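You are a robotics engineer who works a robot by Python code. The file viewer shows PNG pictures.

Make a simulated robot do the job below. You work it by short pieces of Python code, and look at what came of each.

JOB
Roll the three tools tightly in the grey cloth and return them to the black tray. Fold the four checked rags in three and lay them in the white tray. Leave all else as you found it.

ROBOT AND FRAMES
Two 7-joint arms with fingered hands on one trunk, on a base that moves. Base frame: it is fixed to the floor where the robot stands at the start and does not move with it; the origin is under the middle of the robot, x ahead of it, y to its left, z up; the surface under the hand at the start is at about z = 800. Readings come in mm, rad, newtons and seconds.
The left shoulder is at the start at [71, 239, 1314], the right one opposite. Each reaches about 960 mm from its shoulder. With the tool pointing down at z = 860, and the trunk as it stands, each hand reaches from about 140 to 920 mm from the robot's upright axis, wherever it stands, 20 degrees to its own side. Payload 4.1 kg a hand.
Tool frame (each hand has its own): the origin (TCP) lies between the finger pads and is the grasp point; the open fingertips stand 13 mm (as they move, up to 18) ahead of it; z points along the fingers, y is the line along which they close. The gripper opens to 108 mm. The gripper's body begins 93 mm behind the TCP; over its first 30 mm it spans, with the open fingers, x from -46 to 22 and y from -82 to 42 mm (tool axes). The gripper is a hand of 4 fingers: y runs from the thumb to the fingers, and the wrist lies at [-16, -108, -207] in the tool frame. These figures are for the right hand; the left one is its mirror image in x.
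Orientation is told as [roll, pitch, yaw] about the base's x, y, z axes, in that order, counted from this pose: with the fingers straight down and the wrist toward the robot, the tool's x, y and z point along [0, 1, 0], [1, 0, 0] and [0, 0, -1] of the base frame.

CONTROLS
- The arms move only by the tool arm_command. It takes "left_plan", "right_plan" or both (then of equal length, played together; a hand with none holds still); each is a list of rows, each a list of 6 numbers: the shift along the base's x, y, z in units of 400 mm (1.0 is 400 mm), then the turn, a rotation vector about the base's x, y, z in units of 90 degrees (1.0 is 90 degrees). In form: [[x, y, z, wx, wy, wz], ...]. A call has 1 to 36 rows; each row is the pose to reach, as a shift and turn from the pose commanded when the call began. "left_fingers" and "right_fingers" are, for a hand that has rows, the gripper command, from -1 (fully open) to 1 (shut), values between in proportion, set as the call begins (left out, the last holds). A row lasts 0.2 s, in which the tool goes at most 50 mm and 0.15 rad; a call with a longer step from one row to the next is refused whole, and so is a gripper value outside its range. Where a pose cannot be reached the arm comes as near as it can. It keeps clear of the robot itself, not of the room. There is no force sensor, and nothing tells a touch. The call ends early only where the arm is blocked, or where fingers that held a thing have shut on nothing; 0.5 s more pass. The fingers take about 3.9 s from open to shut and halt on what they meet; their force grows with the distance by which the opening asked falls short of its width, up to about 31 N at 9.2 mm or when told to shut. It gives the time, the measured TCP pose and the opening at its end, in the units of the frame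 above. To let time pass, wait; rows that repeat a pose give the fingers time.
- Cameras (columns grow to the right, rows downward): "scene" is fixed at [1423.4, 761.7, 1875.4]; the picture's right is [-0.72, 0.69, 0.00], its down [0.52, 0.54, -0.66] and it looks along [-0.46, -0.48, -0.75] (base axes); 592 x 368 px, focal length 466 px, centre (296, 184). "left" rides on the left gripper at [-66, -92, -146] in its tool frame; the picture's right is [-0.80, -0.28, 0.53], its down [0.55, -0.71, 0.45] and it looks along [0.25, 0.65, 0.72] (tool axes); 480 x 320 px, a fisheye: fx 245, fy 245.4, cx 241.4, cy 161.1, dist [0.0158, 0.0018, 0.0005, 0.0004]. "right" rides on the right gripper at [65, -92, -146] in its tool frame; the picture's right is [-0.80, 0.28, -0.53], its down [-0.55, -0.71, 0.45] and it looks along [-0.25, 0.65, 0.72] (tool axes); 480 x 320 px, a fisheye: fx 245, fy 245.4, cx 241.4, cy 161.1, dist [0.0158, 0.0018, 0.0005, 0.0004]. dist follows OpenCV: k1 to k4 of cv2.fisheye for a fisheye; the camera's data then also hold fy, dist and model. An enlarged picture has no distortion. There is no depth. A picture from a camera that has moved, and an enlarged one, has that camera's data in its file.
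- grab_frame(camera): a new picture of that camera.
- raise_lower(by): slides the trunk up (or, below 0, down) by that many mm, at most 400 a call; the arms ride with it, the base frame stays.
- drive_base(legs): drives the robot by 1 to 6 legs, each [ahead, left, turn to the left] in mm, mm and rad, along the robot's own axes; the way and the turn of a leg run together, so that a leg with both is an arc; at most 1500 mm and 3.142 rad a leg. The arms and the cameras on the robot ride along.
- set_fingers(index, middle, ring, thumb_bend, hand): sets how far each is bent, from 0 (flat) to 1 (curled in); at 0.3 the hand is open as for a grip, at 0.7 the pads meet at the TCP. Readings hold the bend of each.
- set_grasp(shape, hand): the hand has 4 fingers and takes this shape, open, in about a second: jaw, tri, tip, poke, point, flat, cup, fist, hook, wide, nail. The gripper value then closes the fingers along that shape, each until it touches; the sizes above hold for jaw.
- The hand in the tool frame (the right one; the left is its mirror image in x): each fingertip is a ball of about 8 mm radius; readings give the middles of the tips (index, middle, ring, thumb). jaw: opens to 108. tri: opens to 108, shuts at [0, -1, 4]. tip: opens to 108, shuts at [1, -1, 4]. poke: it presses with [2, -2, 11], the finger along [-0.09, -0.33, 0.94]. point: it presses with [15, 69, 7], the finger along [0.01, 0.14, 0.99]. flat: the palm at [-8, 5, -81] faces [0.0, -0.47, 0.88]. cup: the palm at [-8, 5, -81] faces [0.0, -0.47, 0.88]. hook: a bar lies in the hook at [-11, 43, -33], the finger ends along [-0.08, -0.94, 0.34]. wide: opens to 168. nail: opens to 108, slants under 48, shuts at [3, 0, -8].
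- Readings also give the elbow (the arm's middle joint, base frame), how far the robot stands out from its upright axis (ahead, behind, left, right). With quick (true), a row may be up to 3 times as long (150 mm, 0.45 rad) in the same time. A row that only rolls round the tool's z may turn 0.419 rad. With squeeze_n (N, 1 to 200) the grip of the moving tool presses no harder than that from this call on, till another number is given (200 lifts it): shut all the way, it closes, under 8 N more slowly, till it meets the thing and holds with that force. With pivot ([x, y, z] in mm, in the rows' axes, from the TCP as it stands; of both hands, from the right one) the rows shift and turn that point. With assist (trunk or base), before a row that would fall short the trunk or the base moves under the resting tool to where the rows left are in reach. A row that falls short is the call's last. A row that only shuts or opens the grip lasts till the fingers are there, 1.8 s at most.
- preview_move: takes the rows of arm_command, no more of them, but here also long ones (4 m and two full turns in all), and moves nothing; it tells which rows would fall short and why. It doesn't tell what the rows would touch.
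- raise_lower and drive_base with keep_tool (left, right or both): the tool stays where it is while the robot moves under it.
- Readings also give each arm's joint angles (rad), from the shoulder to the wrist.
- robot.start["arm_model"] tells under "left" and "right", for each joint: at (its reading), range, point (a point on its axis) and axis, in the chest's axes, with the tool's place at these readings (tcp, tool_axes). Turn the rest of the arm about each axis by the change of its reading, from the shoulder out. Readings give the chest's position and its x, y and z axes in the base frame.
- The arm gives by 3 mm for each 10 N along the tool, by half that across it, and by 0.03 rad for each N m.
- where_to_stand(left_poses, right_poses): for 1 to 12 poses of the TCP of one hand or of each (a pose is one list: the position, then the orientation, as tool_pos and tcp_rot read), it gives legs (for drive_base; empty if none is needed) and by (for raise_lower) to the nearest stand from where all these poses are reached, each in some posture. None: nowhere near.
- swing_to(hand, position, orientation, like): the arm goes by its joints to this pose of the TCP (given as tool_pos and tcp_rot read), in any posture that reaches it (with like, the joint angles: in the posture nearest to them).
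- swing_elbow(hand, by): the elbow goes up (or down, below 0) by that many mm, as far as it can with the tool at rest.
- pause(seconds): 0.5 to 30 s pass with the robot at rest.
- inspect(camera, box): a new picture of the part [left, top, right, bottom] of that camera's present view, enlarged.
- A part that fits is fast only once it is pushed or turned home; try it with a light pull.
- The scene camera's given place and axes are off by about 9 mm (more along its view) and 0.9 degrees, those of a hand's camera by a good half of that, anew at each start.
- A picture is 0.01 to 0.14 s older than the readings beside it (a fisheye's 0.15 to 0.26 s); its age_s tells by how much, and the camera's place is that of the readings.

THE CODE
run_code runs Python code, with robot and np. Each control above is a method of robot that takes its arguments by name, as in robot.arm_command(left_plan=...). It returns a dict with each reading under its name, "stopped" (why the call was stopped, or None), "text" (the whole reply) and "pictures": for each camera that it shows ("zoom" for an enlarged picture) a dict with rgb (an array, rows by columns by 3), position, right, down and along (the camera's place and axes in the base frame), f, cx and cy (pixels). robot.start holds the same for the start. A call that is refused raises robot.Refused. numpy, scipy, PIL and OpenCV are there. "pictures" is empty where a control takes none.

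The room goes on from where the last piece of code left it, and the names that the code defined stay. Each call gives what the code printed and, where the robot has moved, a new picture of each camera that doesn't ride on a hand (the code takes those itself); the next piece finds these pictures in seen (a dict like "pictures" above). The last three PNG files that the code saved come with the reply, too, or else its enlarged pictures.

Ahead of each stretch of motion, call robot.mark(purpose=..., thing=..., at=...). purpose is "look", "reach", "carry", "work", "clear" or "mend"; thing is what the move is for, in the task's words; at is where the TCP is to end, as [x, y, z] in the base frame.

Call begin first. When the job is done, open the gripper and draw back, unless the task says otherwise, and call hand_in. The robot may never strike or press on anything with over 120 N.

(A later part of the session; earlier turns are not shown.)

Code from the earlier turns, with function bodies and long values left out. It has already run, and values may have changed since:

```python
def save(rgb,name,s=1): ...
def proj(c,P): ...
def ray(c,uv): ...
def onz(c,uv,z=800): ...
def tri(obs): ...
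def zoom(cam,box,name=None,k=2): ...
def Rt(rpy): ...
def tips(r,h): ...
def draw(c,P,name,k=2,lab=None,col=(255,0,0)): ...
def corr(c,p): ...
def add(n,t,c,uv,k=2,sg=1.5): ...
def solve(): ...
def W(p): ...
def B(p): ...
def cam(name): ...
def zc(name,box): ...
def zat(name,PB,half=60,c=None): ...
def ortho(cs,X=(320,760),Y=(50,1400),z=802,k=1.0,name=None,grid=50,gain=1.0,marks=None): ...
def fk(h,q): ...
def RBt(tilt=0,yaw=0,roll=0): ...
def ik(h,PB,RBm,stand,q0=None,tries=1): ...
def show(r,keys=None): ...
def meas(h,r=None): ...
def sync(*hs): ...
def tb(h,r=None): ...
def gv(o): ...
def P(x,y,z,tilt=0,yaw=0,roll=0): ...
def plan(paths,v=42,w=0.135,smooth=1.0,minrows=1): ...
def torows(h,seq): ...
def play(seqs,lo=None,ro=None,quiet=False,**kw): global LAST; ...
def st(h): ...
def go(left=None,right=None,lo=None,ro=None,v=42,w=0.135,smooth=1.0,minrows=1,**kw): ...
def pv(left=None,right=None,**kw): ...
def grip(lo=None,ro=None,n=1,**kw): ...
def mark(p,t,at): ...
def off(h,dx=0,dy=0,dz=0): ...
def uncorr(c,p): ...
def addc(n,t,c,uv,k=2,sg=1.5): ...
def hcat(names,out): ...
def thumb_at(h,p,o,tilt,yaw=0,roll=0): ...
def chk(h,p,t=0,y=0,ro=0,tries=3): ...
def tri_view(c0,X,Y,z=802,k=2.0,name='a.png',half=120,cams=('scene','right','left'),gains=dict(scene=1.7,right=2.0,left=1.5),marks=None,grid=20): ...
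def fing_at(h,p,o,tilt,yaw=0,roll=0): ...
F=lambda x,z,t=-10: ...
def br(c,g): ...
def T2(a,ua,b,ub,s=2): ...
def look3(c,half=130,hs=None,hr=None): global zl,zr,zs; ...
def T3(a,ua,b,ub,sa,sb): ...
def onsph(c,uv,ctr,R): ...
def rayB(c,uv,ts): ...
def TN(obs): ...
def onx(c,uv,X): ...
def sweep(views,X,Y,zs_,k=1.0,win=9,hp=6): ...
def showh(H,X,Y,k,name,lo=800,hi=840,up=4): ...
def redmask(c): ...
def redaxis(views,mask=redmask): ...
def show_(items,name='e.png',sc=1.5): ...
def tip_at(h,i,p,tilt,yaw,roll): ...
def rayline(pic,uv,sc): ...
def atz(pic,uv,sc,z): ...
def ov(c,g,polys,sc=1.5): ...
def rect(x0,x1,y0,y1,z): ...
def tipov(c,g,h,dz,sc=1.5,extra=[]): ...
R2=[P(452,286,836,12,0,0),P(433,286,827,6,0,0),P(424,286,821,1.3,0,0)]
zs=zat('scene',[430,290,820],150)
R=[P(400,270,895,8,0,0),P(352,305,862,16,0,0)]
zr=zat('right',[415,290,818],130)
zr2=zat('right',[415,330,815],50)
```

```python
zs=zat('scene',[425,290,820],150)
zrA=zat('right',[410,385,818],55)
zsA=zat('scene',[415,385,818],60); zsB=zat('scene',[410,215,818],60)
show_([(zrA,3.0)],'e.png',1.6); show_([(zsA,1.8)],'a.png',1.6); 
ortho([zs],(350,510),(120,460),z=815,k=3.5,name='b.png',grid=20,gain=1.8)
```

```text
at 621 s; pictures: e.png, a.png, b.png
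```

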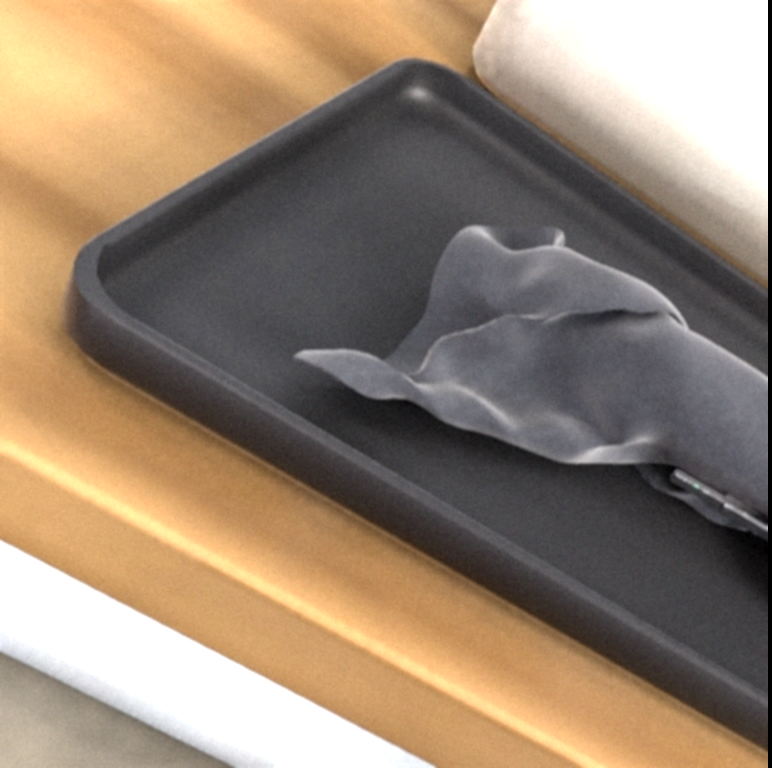

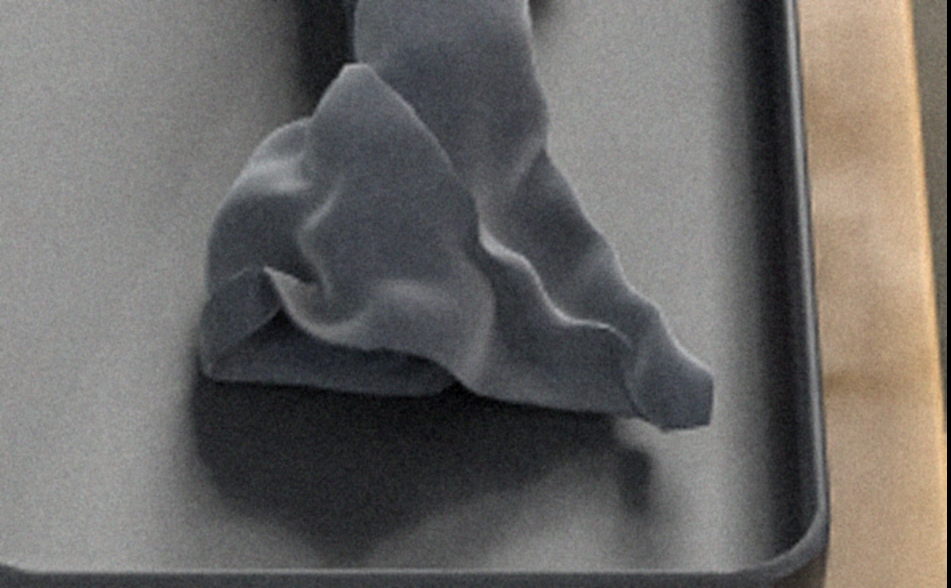

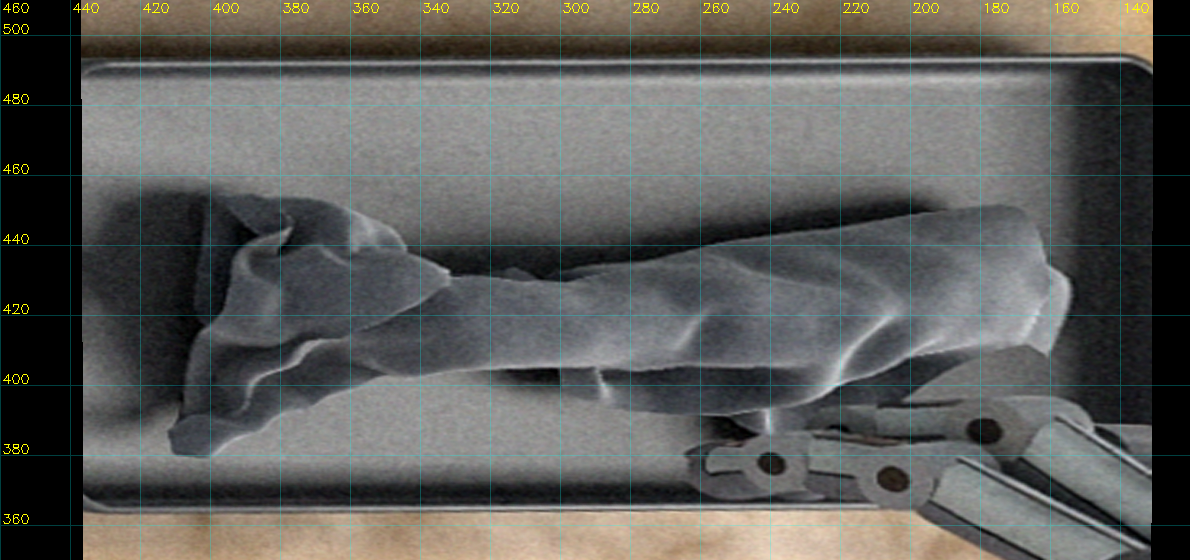

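```python
print(T3(zrA,(297,356),zsA,(710,424),1.6,1.6),T3(zrA,(475,228),zsA,(365,345),1.6,1.6))
R=[P(385,360,880,8,0,0),P(423,400,868,1.3,0,0)]
mark('work','grey cloth',[423,400,820])
go(right=R,ro=62,v=30)
go(right=[P(423,400,820,1.3,0,0)],v=16)
zr0=zat('right',[420,390,818],80)
grip(ro=8,n=6,squeeze_n=4)
zr1=zat('right',[420,390,818],80); zs1=zat('scene',[425,330,820],120)
show_([(zr0,3.0),(zr1,3.0)],'e.png',1.5); show_([(zs1,1.8)],'a.png',1.6)
```

```text
(array([380.2, 409.2, 814.1]), 0.4) (array([430.8, 402.1, 823.2]), 0.4)
t622.4 right [423.7 400.4 869.4] err [0.7 0.4 1.4] tilt 1.4 yaw 0.0 roll 0.1 open 61.8 tips [[461.2, 409.4, 866.4], [462.6, 390.0, 866.5], [462.7, 373.1, 870.9], [384.3, 396.8, 865.5]]
t623.5 right [423.4 400.2 820.5] err [0.4 0.2 0.5] tilt 1.5 yaw 0.0 roll 0.1 open 61.8 tips [[460.9, 409.2, 817.6], [462.3, 389.8, 817.7], [462.4, 372.9, 822.1], [384.0, 396.6, 816.6]]
t626.2 right [423.3 400.1 820.8] err [0.3 0.1 0.8] tilt 1.5 yaw 0.0 roll 0.1 open 5.1 tips [[431.5, 407.9, 816.4], [432.0, 390.6, 817.0], [426.9, 371.9, 820.1], [411.2, 401.0, 817.6]]
at 627 s; pictures: scene, e.png, a.png
```

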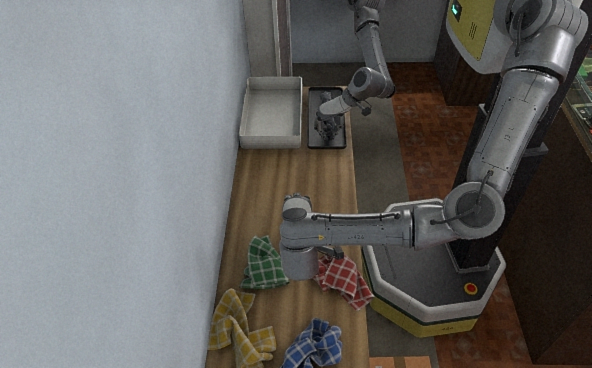

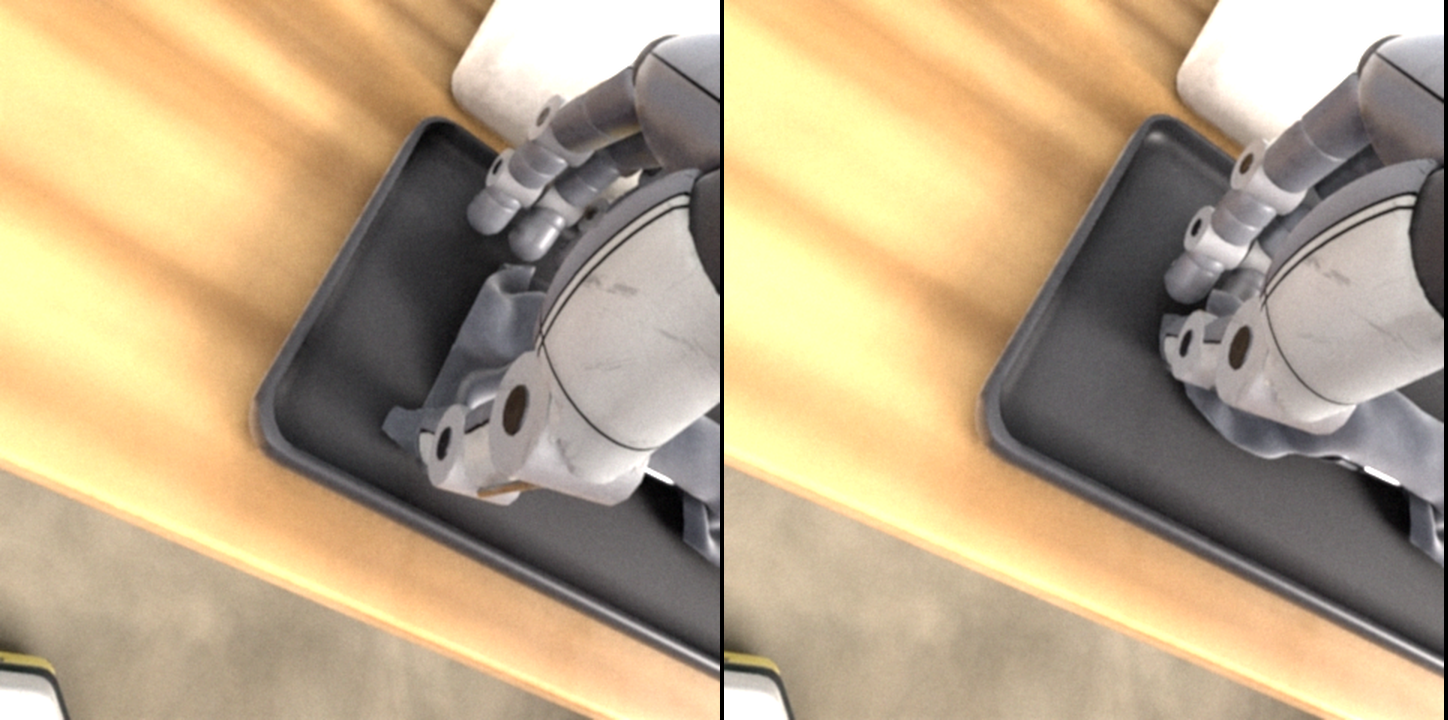

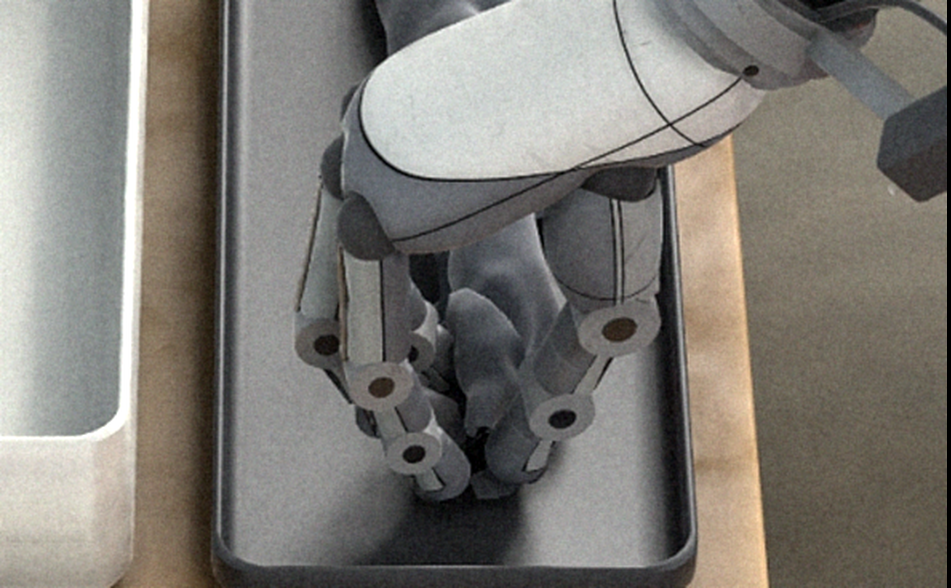

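```python
mark('work','grey cloth',[420,215,865])
grip(ro=40)
go(right=[P(423,400,860,1.3,0,0),P(421,300,880,1.3,0,0),P(420,215,868,1.3,0,0)],ro=62,v=34)
zs=zat('scene',[425,290,820],150); zr=zat('right',[410,290,815],130); zrB=zat('right',[400,215,815],60)
show_([(zr,3.0),(zrB,3.0)],'e.png',1.6)
ortho([zs],(350,510),(120,460),z=815,k=3.5,name='b.png',grid=20,gain=1.8)
```

```text
t627.8 right [423.3 400.1 820.7] err [0.3 0.1 0.7] tilt 1.5 yaw 0.0 roll 0.1 open 38.1 tips [[450.4, 407.5, 817.1], [450.2, 390.0, 817.6], [451.5, 371.7, 820.9], [395.2, 398.7, 816.9]]
t630.1 right [420.4 215.1 868.7] err [0.4 0.1 0.7] tilt 1.4 yaw 0.1 roll 0.1 open 59.1 tips [[458.8, 224.0, 865.4], [458.1, 205.3, 865.8], [459.4, 187.2, 869.9], [381.7, 210.8, 865.1]]
at 630 s; pictures: scene, e.png, b.png
```

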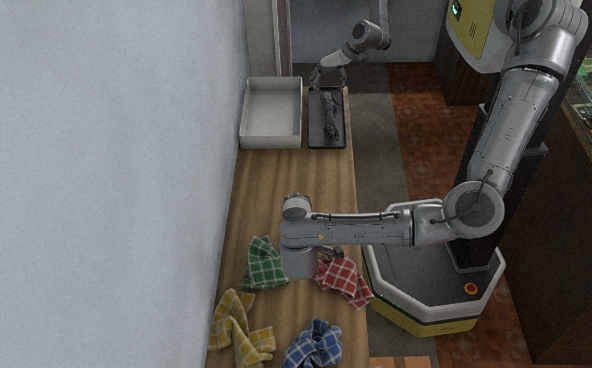

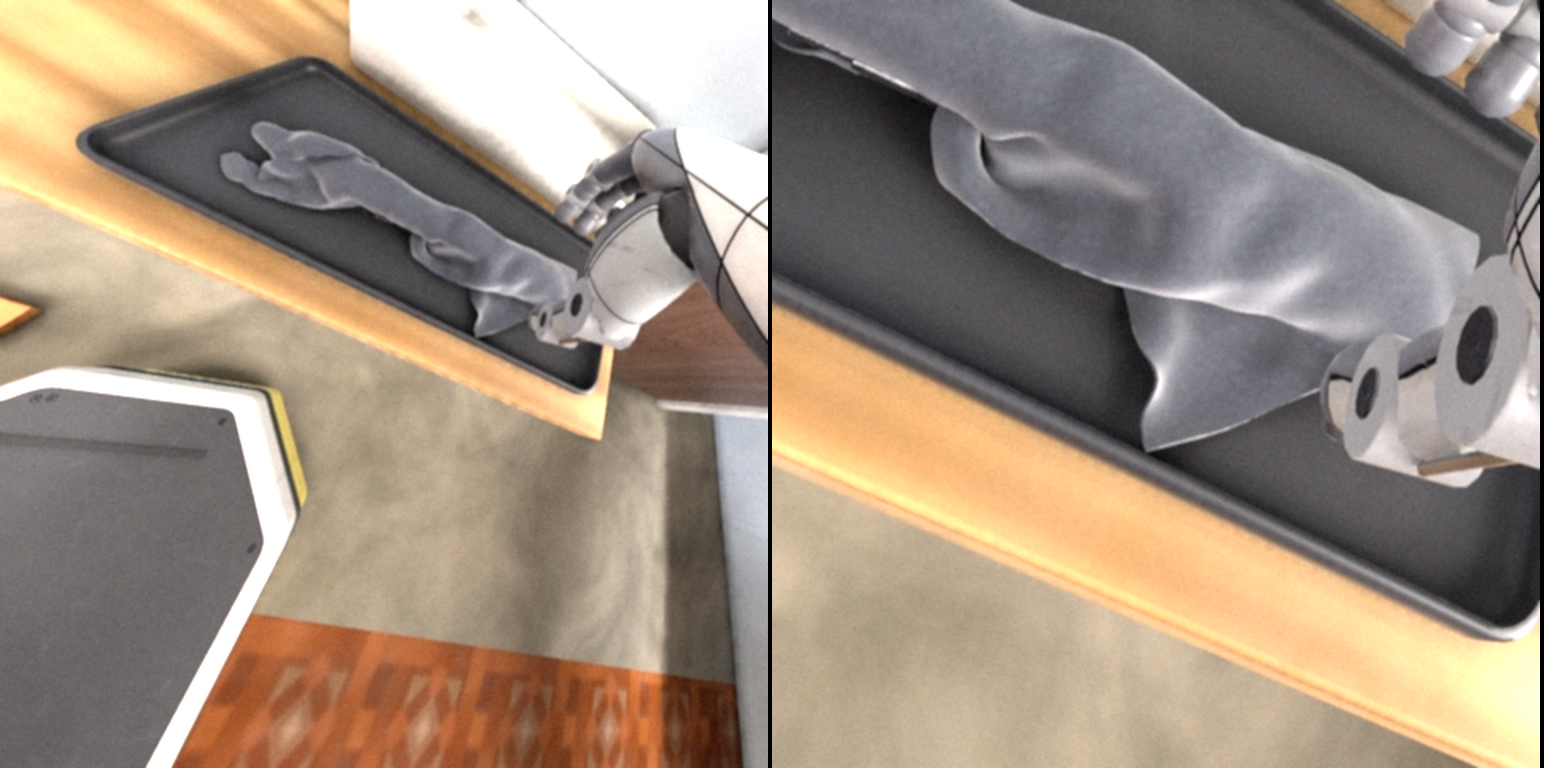

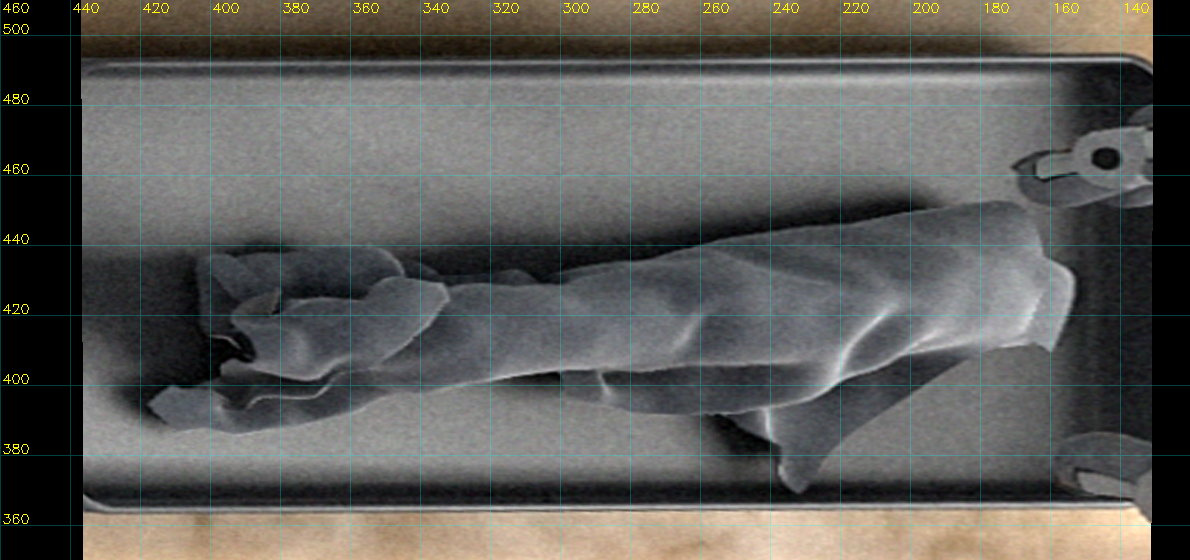

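```python
mark('work','grey cloth',[423,229,817.5])
go(right=[P(420.5,229,840,1.3,0,0),P(420.5,229,817,0.5,0,0)],v=14)
zr0=zat('right',[400,225,815],70)
go(right=[P(423,229,817,0.5,0,0)],ro=22,v=1,minrows=8,squeeze_n=3)
zr1=zat('right',[400,225,815],70)
mark('clear','grey cloth',[440,420,930])
go(right=[P(425,229,822,0.5,0,0)],ro=36,v=3,minrows=3)
go(right=[P(425,229,865,1.3,0,0),P(430,330,915,1.3,0,0),P(440,440,945,1.3,0,0)],v=36)
zs=zat('scene',[425,290,820],150)
show_([(zr0,3.0),(zr1,3.0)],'e.png',1.4)
ortho([zs],(350,510),(120,460),z=815,k=3.5,name='b.png',grid=20,gain=1.8)
```

```text
t631.5 right [421.  229.2 818. ] err [0.5 0.2 1. ] tilt 0.8 yaw 0.1 roll 0.1 open 59.4 tips [[459.4, 238.1, 814.4], [458.7, 219.4, 814.7], [459.9, 201.3, 818.8], [382.3, 224.9, 814.7]]
t634.0 right [423.  229.2 818. ] err [-0.   0.2  1. ] tilt 0.8 yaw 0.1 roll 0.1 open 25.2 tips [[441.8, 239.0, 814.7], [441.4, 219.6, 814.7], [437.6, 201.6, 817.2], [401.4, 227.7, 814.3]]
t635.2 right [425.6 229.2 822.5] err [0.6 0.2 0.5] tilt 0.8 yaw 0.1 roll 0.1 open 35.4 tips [[452.1, 236.8, 818.7], [450.1, 219.0, 819.3], [451.0, 201.1, 822.7], [397.8, 226.3, 819.9]]
t637.5 right [440.6 440.9 946.1] err [0.6 0.9 1.1] tilt 1.3 yaw 0.0 roll 0.0 open 35.7 tips [[467.1, 448.5, 942.5], [465.1, 430.7, 943.2], [466.0, 412.8, 946.6], [412.9, 438.1, 943.3]]
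at 637 s; pictures: scene, e.png, b.png
```

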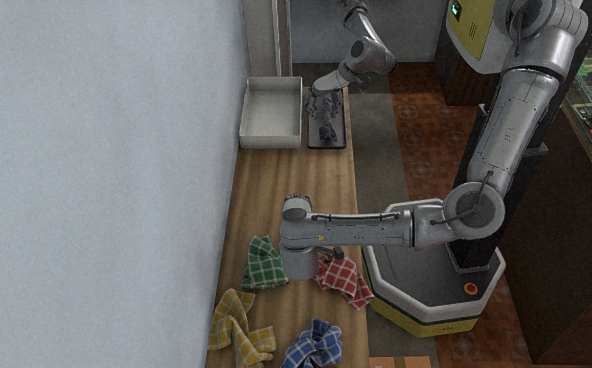

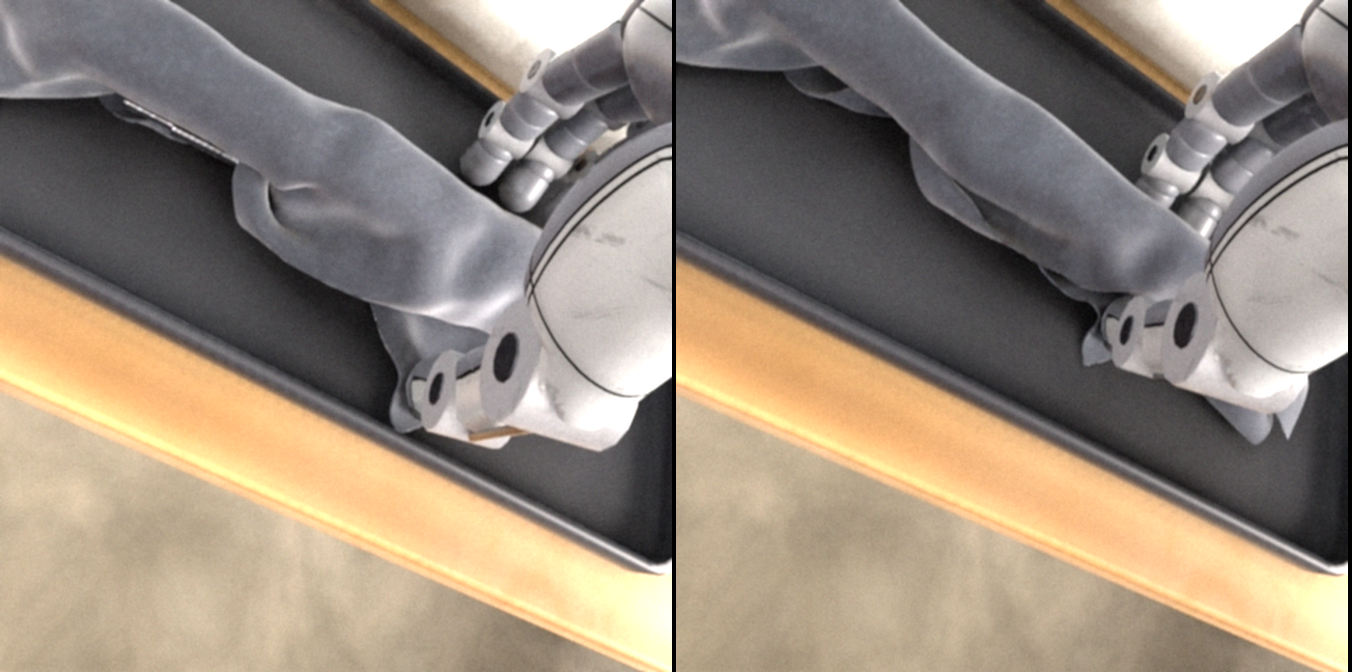

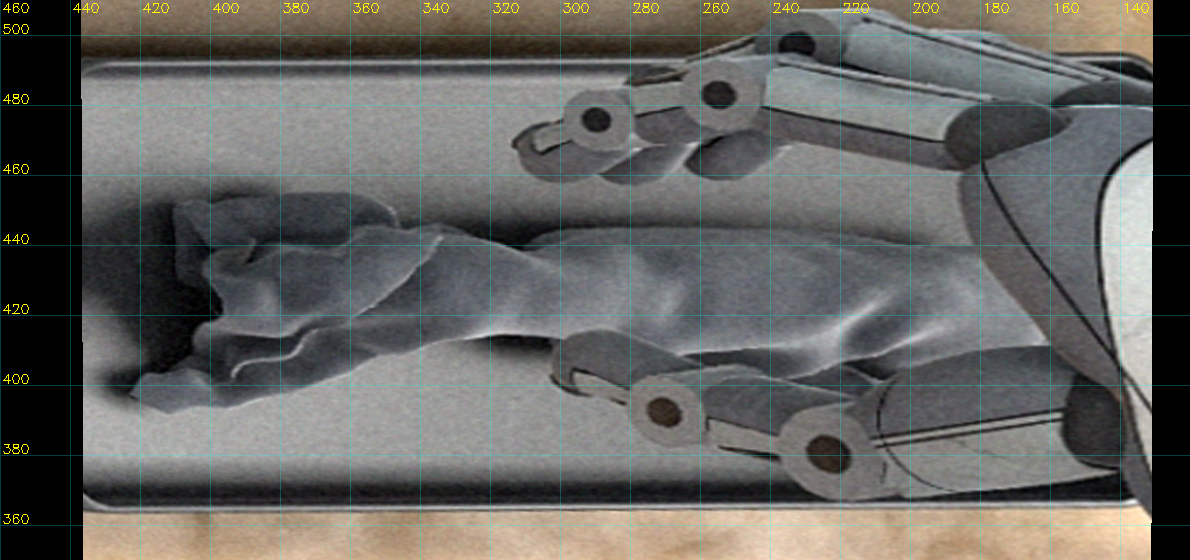

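```python
zg=zat('scene',[595,880,810],115)
zy=zat('scene',[630,1070,810],125)
zb=zat('scene',[470,1110,810],110)
show_([(zg,1.5)],'a.png',2); show_([(zy,1.5)],'b.png',2); show_([(zb,1.5)],'c.png',2)
```

```text
at 637 s; pictures: a.png, b.png, c.png
```

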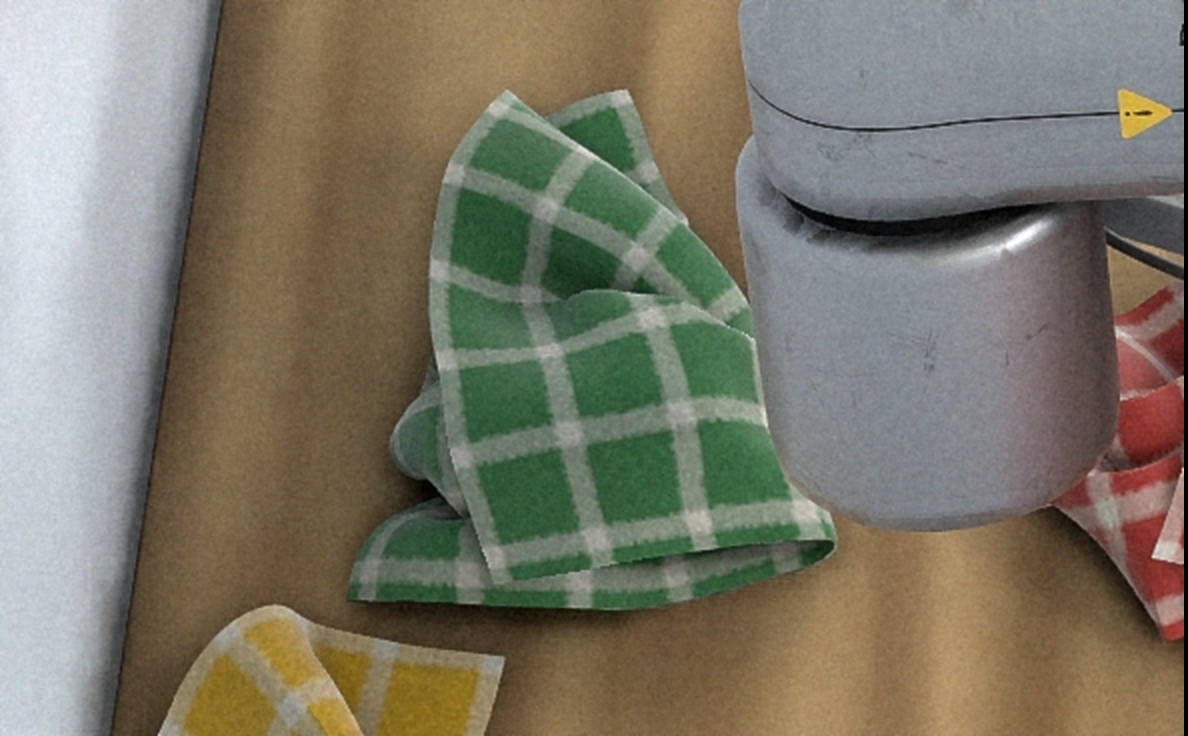

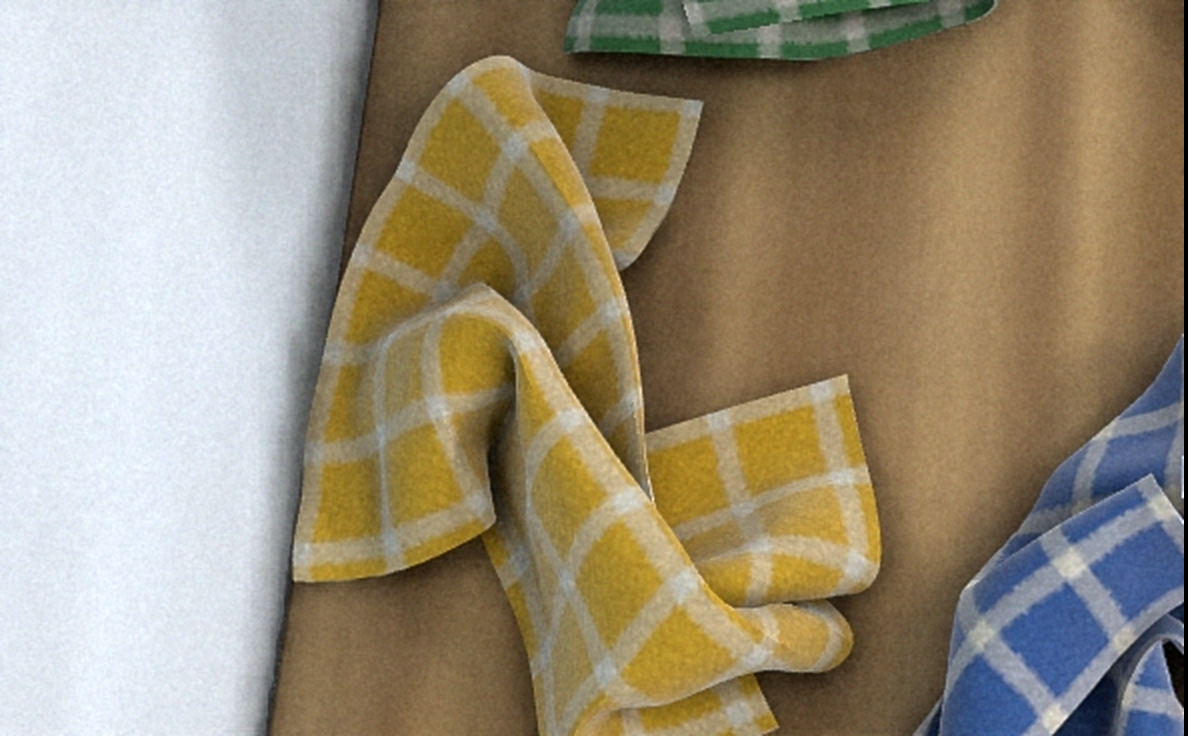

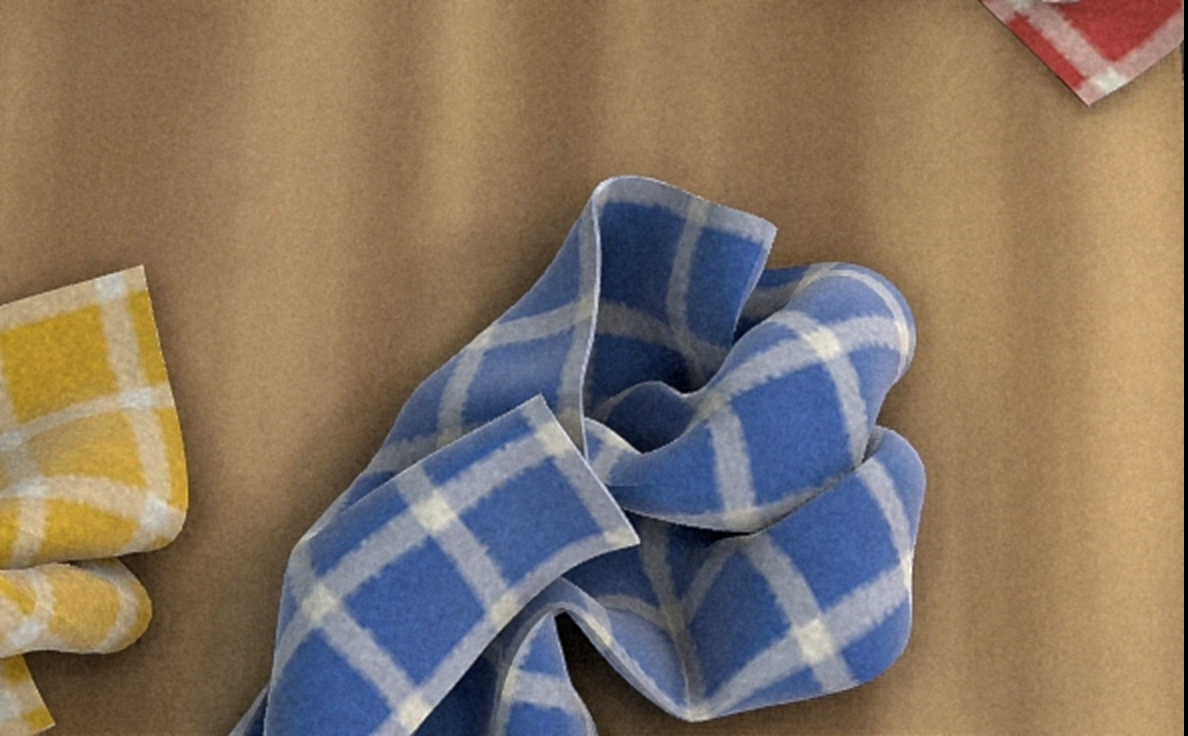

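```python
ortho([zg],(500,700),(770,990),z=808,k=3.6,name='a.png',grid=20,gain=1.6)
ortho([zy],(520,730),(940,1200),z=808,k=3.2,name='b.png',grid=20,gain=1.6)
for uv in [(505,92),(497,583),(627,90),(347,600),(835,545)]:
    print(uv,[atz(zg,uv,2,z).round() for z in (803,815,830)])
```

```text
(505, 92) [array([633., 790., 803.]), array([631., 799., 815.]), array([629., 809., 830.])]
(497, 583) [array([621., 950., 803.]), array([620., 956., 815.]), array([618., 965., 830.])]
(627, 90) [array([597., 789., 803.]), array([596., 798., 815.]), array([594., 808., 830.])]
(347, 600) [array([660., 956., 803.]), array([658., 962., 815.]), array([656., 970., 830.])]
(835, 545) [array([531., 937., 803.]), array([530., 944., 815.]), array([529., 953., 830.])]
at 637 s; pictures: a.png, b.png
```

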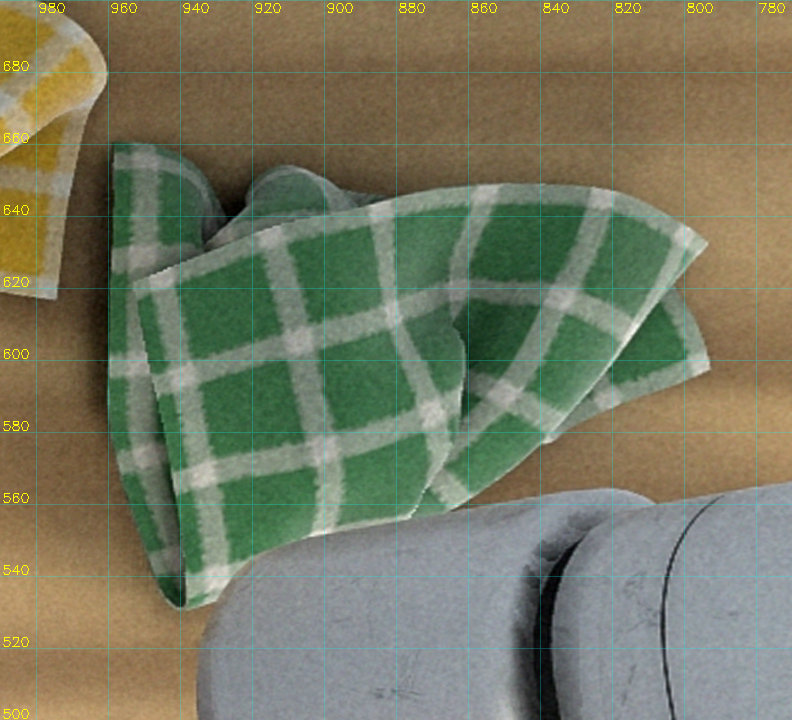

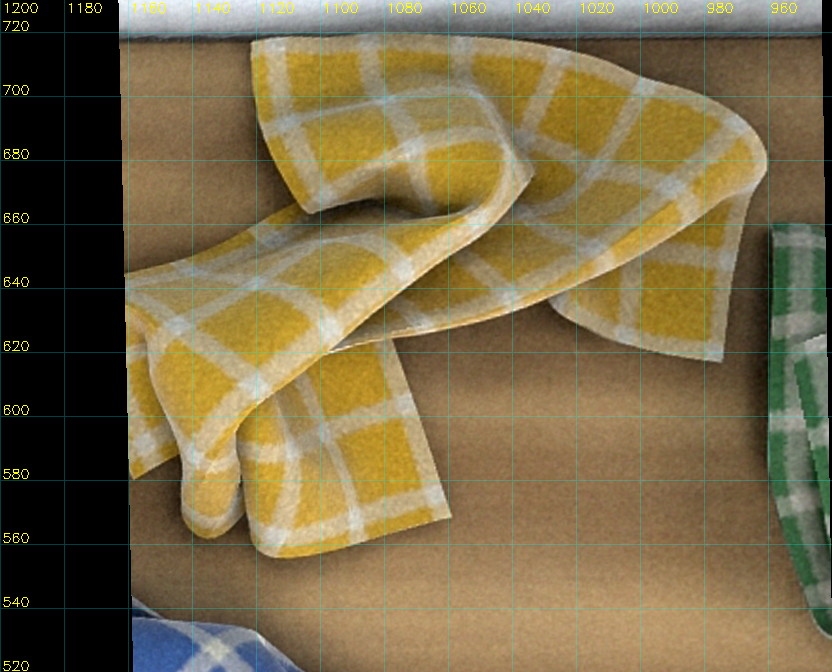

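```python
for p in [(625,800,815),(625,800,900),(560,700,1080)]:
    chk('right',p,1.3,80,0); chk('right',p,20,60,0)
for p in [(615,955,815),(615,955,900)]:
    chk('left',p,1.3,-90,0)
L=[P(560,900,935,15,-88),P(612,960,895,1.3,-90)]
R=[P(530,620,940,1.3,45),P(622,785,895,1.3,80)]
pv(left=L,right=R)
```

```text
right (625, 800, 815) 1.3 80 0 [ 1.1  -0.23 -1.32  0.38  1.58 -0.49 -0.67] err 43.9 margin 0.17 elbow [ 357.  466. 1211.] wrist [ 581.  660. 1036.]
   right (625, 800, 815) 20 60 0 [ 0.99 -0.25 -1.5   0.35  1.48 -0.   -0.25] err 7.3 margin 0.15 elbow [ 334.  458. 1176.] wrist [548. 639. 976.]
   right (625, 800, 900) 1.3 80 0 [ 1.21 -0.22 -1.23  0.4   1.56 -0.64 -0.63] err 9.4 margin 0.19 elbow [ 375.  474. 1248.] wrist [ 612.  680. 1107.]
   right (625, 800, 900) 20 60 0 [ 1.01  0.02 -1.56  0.76  0.02 -0.14  1.28] err 0.1 margin 0.42 elbow [ 392.  372. 1181.] wrist [ 553.  642. 1058.]
   right (560, 700, 1080) 1.3 80 0 [ 1.14  0.4  -1.17  1.67  1.07 -0.98  0.21] err 0.1 margin 0.80 elbow [ 462.  256. 1266.] wrist [ 556.  586. 1284.]
   right (560, 700, 1080) 20 60 0 [ 1.19  0.55 -1.56  1.8   0.2  -0.66  1.29] err 0.0 margin 0.71 elbow [ 468.  208. 1291.] wrist [ 488.  543. 1237.]
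   left (615, 955, 815) 1.3 -90 0 [ 0.91  0.5  -0.62  0.37  1.59 -1.34 -2.  ] err 54.5 margin 0.33 elbow [ 318.  886. 1216.] wrist [ 578. 1035. 1048.]
   left (615, 955, 900) 1.3 -90 0 [ 1.    0.54 -0.6   0.37  1.58 -1.49 -1.95] err 24.6 margin 0.33 elbow [ 333.  895. 1252.] wrist [ 606. 1053. 1116.]
left hand would fall short: row 9, 10, 11, 12 (row 9: the arm is stretched; short by 4.0 mm and 0.017 rad; the last pose is in reach with the trunk moved by -100.0 mm; with assist the robot looks for a place from which the rows are in reach)
left fingertips at the last pose, as now bent (base frame): [[1091.0, 238.0, 891.0], [1105.0, 225.0, 891.0], [1118.0, 212.0, 895.0], [1127.0, 260.0, 891.0]]
right fingertips at the last pose, as now bent (base frame): [[1012.0, 137.0, 893.0], [1022.0, 122.0, 892.0], [1033.0, 107.0, 896.0], [974.0, 98.0, 892.0]]
at 637 s; pictures: scene
```

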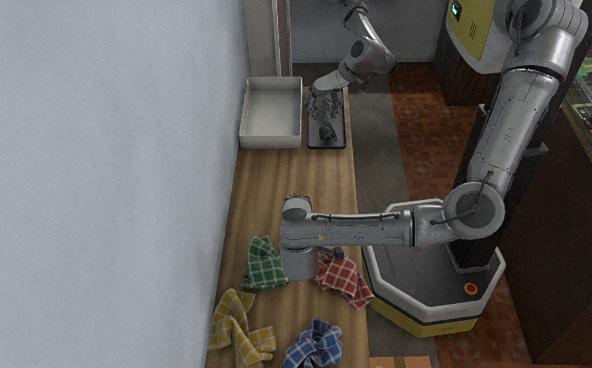

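```python
zr=zat('right',[605,860,810],110); zl=zat('left',[605,860,810],110)
show_([(zl,1.6),(zr,2.0)],'e.png',1.7)
for t,y in [(15,40),(25,45),(30,30),(1.3,30),(10,20),(35,60)]:
    chk('right',(628,803,818),t,y,0)
for t,y in [(1.3,10),(1.3,-20),(1.3,-45),(20,-30),(1.3,45)]:
    chk('left',(615,952,820),t,y,0)
```

```text
right (628, 803, 818) 15 40 0 [ 1.03 -0.27 -2.34  0.23  0.1  -0.17  2.19] err 11.6 margin 0.13 elbow [ 329.  454. 1168.] wrist [510. 683. 997.]
   right (628, 803, 818) 25 45 0 [ 0.99 -0.2  -1.94  0.21 -1.11 -0.22  2.92] err 15.5 margin 0.08 elbow [ 341.  438. 1166.] wrist [497. 656. 970.]
   right (628, 803, 818) 30 30 0 [ 0.94 -0.3  -2.39  0.2  -0.19 -0.5   2.58] err 14.5 margin 0.10 elbow [ 306.  452. 1146.] wrist [460. 681. 953.]
   right (628, 803, 818) 1.3 30 0 [ 1.15 -0.35 -2.38  0.35  1.17 -0.38  1.42] err 23.5 margin 0.06 elbow [ 328.  487. 1200.] wrist [ 523.  714. 1031.]
   right (628, 803, 818) 10 20 0 [ 1.08 -0.36 -2.42  0.32  0.8  -0.5   1.88] err 19.4 margin 0.04 elbow [ 315.  484. 1183.] wrist [ 490.  723. 1012.]
   right (628, 803, 818) 35 60 0 [ 0.94 -0.22 -1.76  0.38  1.53  0.37 -0.1 ] err 13.2 margin 0.19 elbow [ 328.  439. 1155.] wrist [529. 611. 935.]
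   left (615, 952, 820) 1.3 10 0 [ 0.41  0.28 -0.06  1.12  0.25 -0.85  0.08] err 0.1 margin 0.68 elbow [ 184.  837. 1070.] wrist [ 501.  948. 1024.]
   left (615, 952, 820) 1.3 -20 0 [ 0.52  0.59 -0.47  1.04  1.05 -0.75 -0.47] err 0.1 margin 0.99 elbow [ 197.  931. 1130.] wrist [ 514. 1006. 1024.]
   left (615, 952, 820) 1.3 -45 0 [ 0.78  0.63 -0.78  0.65  1.78 -0.88 -1.27] err 0.0 margin 0.61 elbow [ 270.  932. 1195.] wrist [ 547. 1043. 1024.]
   left (615, 952, 820) 20 -30 0 [ 0.56  0.7  -0.6   0.88  2.02 -0.61 -1.34] err 0.0 margin 0.84 elbow [ 196.  964. 1160.] wrist [ 474. 1052.  977.]
   left (615, 952, 820) 1.3 45 0 [ 0.44  0.32 -0.34  1.04 -0.14 -1.    1.1 ] err 0.1 margin 0.72 elbow [ 193.  843. 1078.] wrist [ 524.  884. 1024.]
at 637 s; pictures: e.png
```

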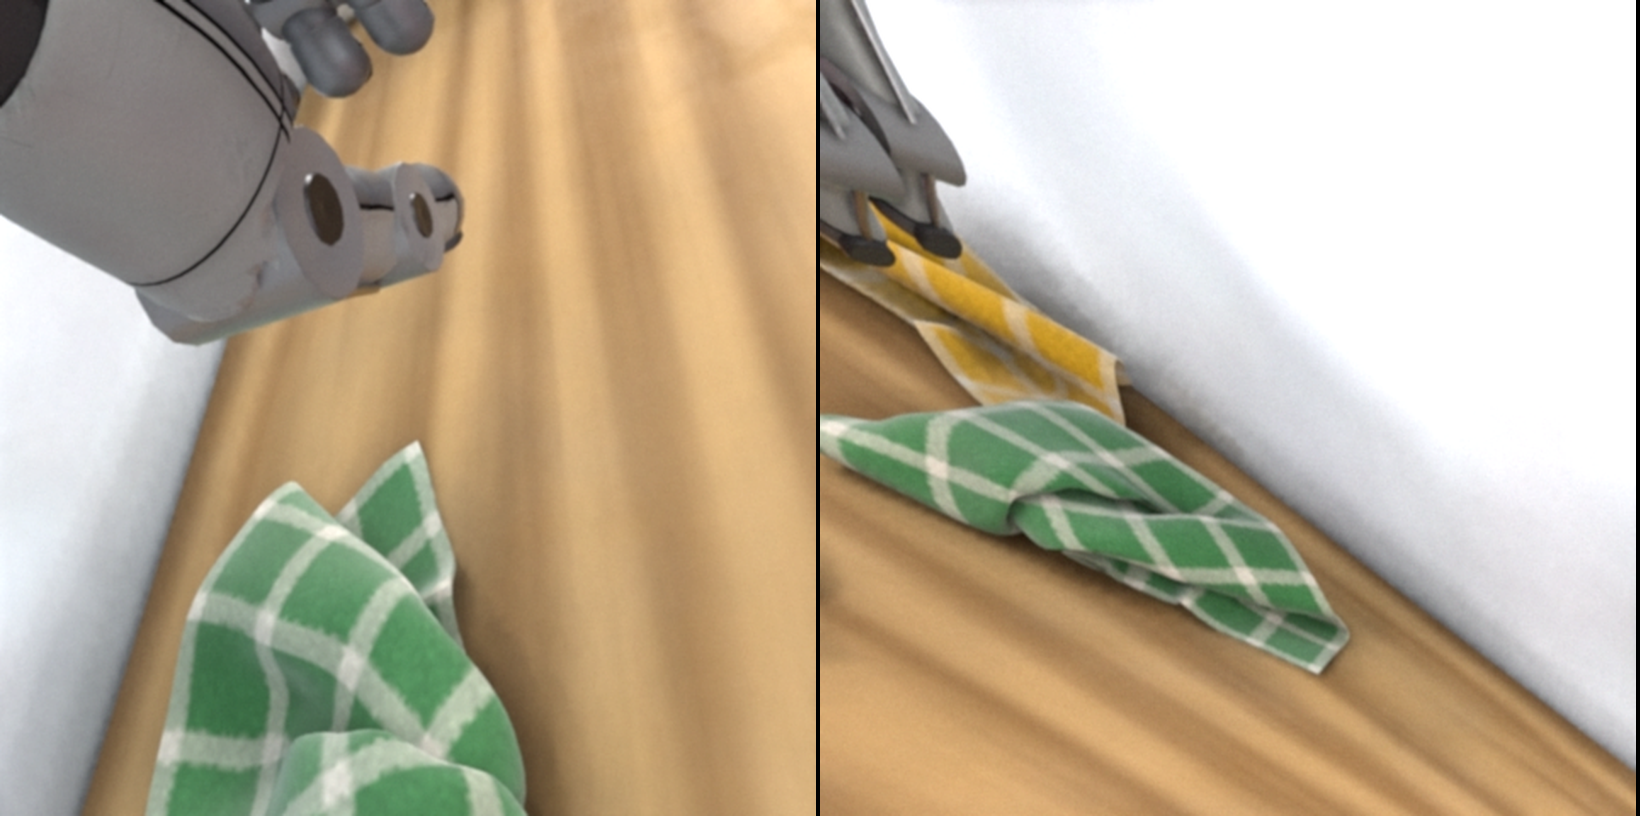

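```python
L=[P(550,890,930,15,-60),P(606,950,880,1.3,-30)]
R=[P(470,560,960,1.3,10)]
pv(left=L)
mark('reach','green rag',[615,950,822])
go(left=L,lo=30,v=36)
zl=zat('left',[620,945,815],60); zs=zat('scene',[615,945,815],60)
show_([(zl,1.6)],'e.png',1.7); show_([(zs,1.6)],'a.png',1.7)
zs=zat('scene',[425,290,820],150)
ortho([zs],(350,510),(120,460),z=815,k=3.5,name='b.png',grid=20,gain=1.8)
```

```text
every row is in reach
left fingertips at the last pose, as now bent (base frame): [[1097.0, 221.0, 876.0], [1116.0, 226.0, 876.0], [1133.0, 231.0, 880.0], [1096.0, 264.0, 876.0]]
t639.9 left [607.1 950.9 879.8] err [ 1.1  0.9 -0.2] tilt 1.2 yaw -29.9 roll -0.3 open 30.0 tips [[622.6, 931.3, 876.6], [632.7, 947.7, 875.9], [641.0, 963.4, 879.9], [587.6, 963.2, 876.6]]
at 640 s; pictures: scene, e.png, a.png, b.png
```

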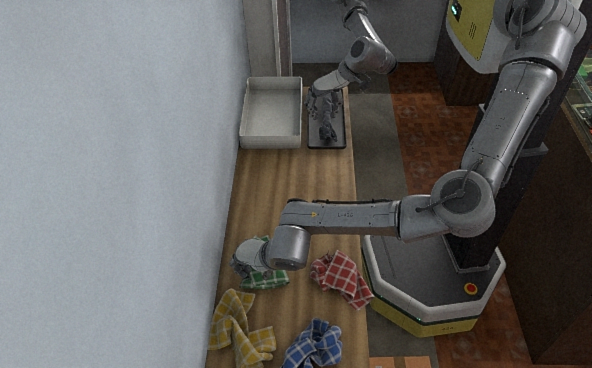

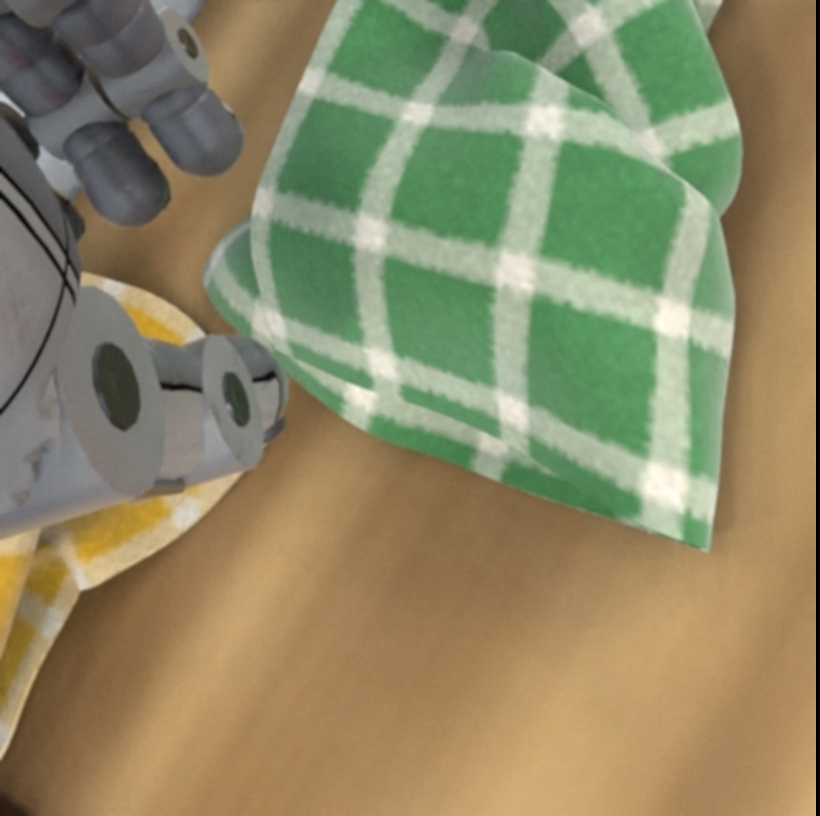

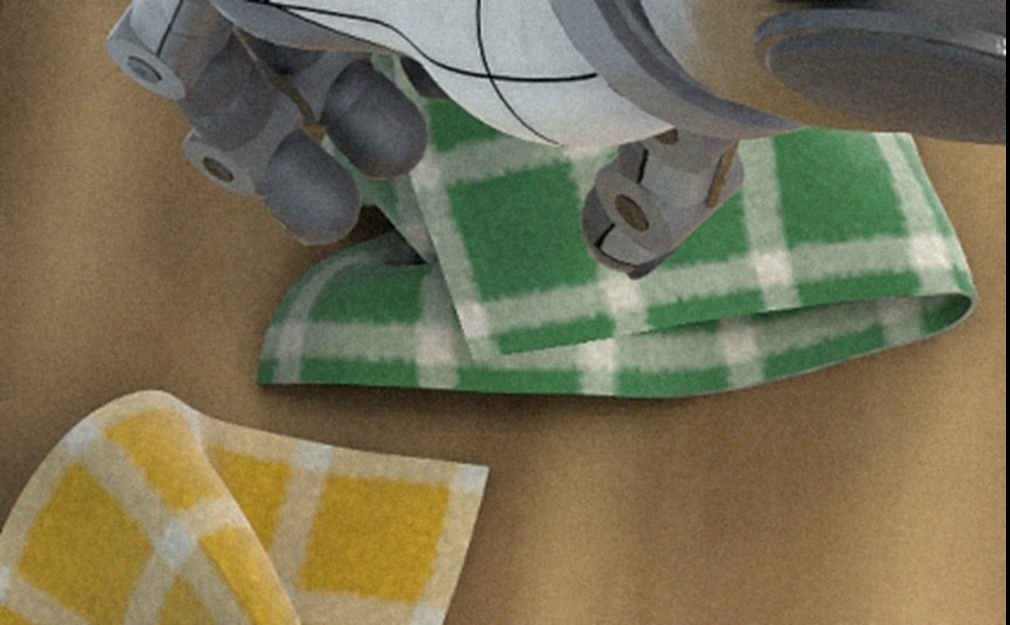

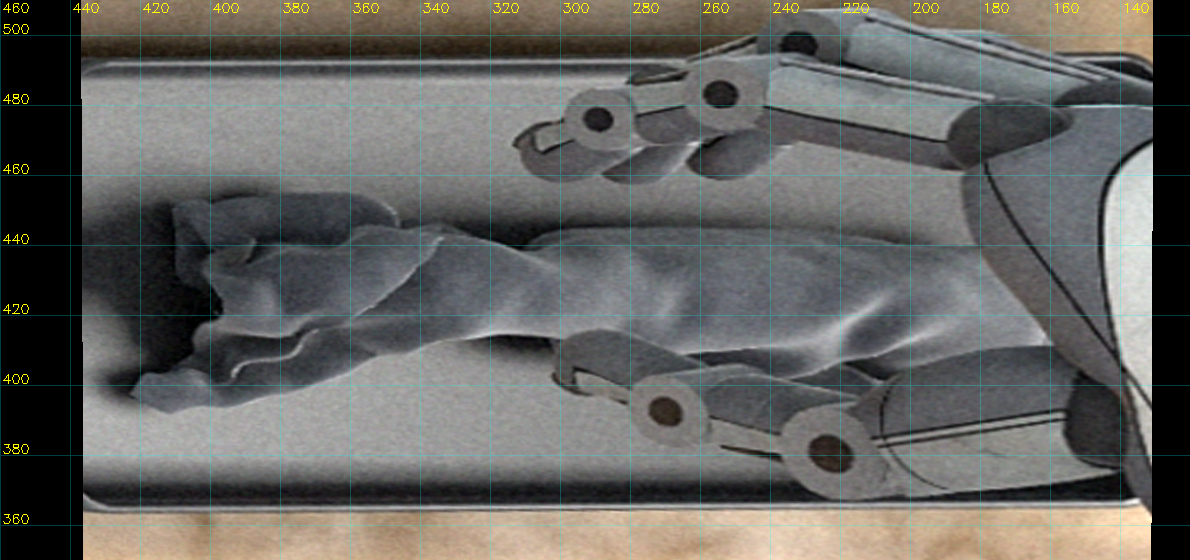

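```python
zs=zat('scene',[615,945,815],60)
pairs={'B cross':((268,322),(470,318)),'top2':((381,362),(622,295)),'top3':((513,412),(770,270)),'top4':((662,487),(932,250)),
'low (600)':((360,400),(597,355)),'low(572)':((490,447),(740,343)),'topin1':((265,205),(428,175)),'C?':((205,285),(258,383)),'fold':((708,550),(975,300))}
for k,(a,b) in pairs.items(): print(k,T3(zl,a,zs,b,1.7,1.7))
```

```text
B cross (array([620.2, 955.9, 829.1]), 0.4)
top2 (array([594. , 949. , 826.2]), 0.8)
top3 (array([567.8, 942.1, 823.4]), 0.6)
top4 (array([539.3, 938.5, 825.2]), 1.3)
low (600) (array([597.8, 957.8, 819.2]), 0.1)
low(572) (array([573.2, 950.3, 811. ]), 0.2)
topin1 (array([628.1, 935.3, 842.8]), 0.0)
C? (array([659.3, 958.9, 806.3]), 1.8)
fold (array([531.5, 942.7, 814.6]), 1.0)
at 640 s; pictures: 1281_zoom.png
```

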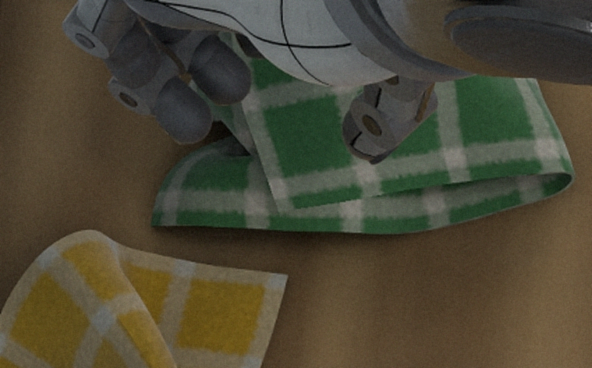

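```python
zl=zat('left',[600,1020,815],90); zs=zat('scene',[600,1020,815],90)
zrd=zat('scene',[400,925,815],110)
lf=cam('left')
show_([(zl,1.6),(lf,1.6)],'e.png',1.5); show_([(zs,1.6)],'a.png',1.7); show_([(zrd,1.6)],'b.png',1.7)
```

```text
at 640 s; pictures: e.png, a.png, b.png
```

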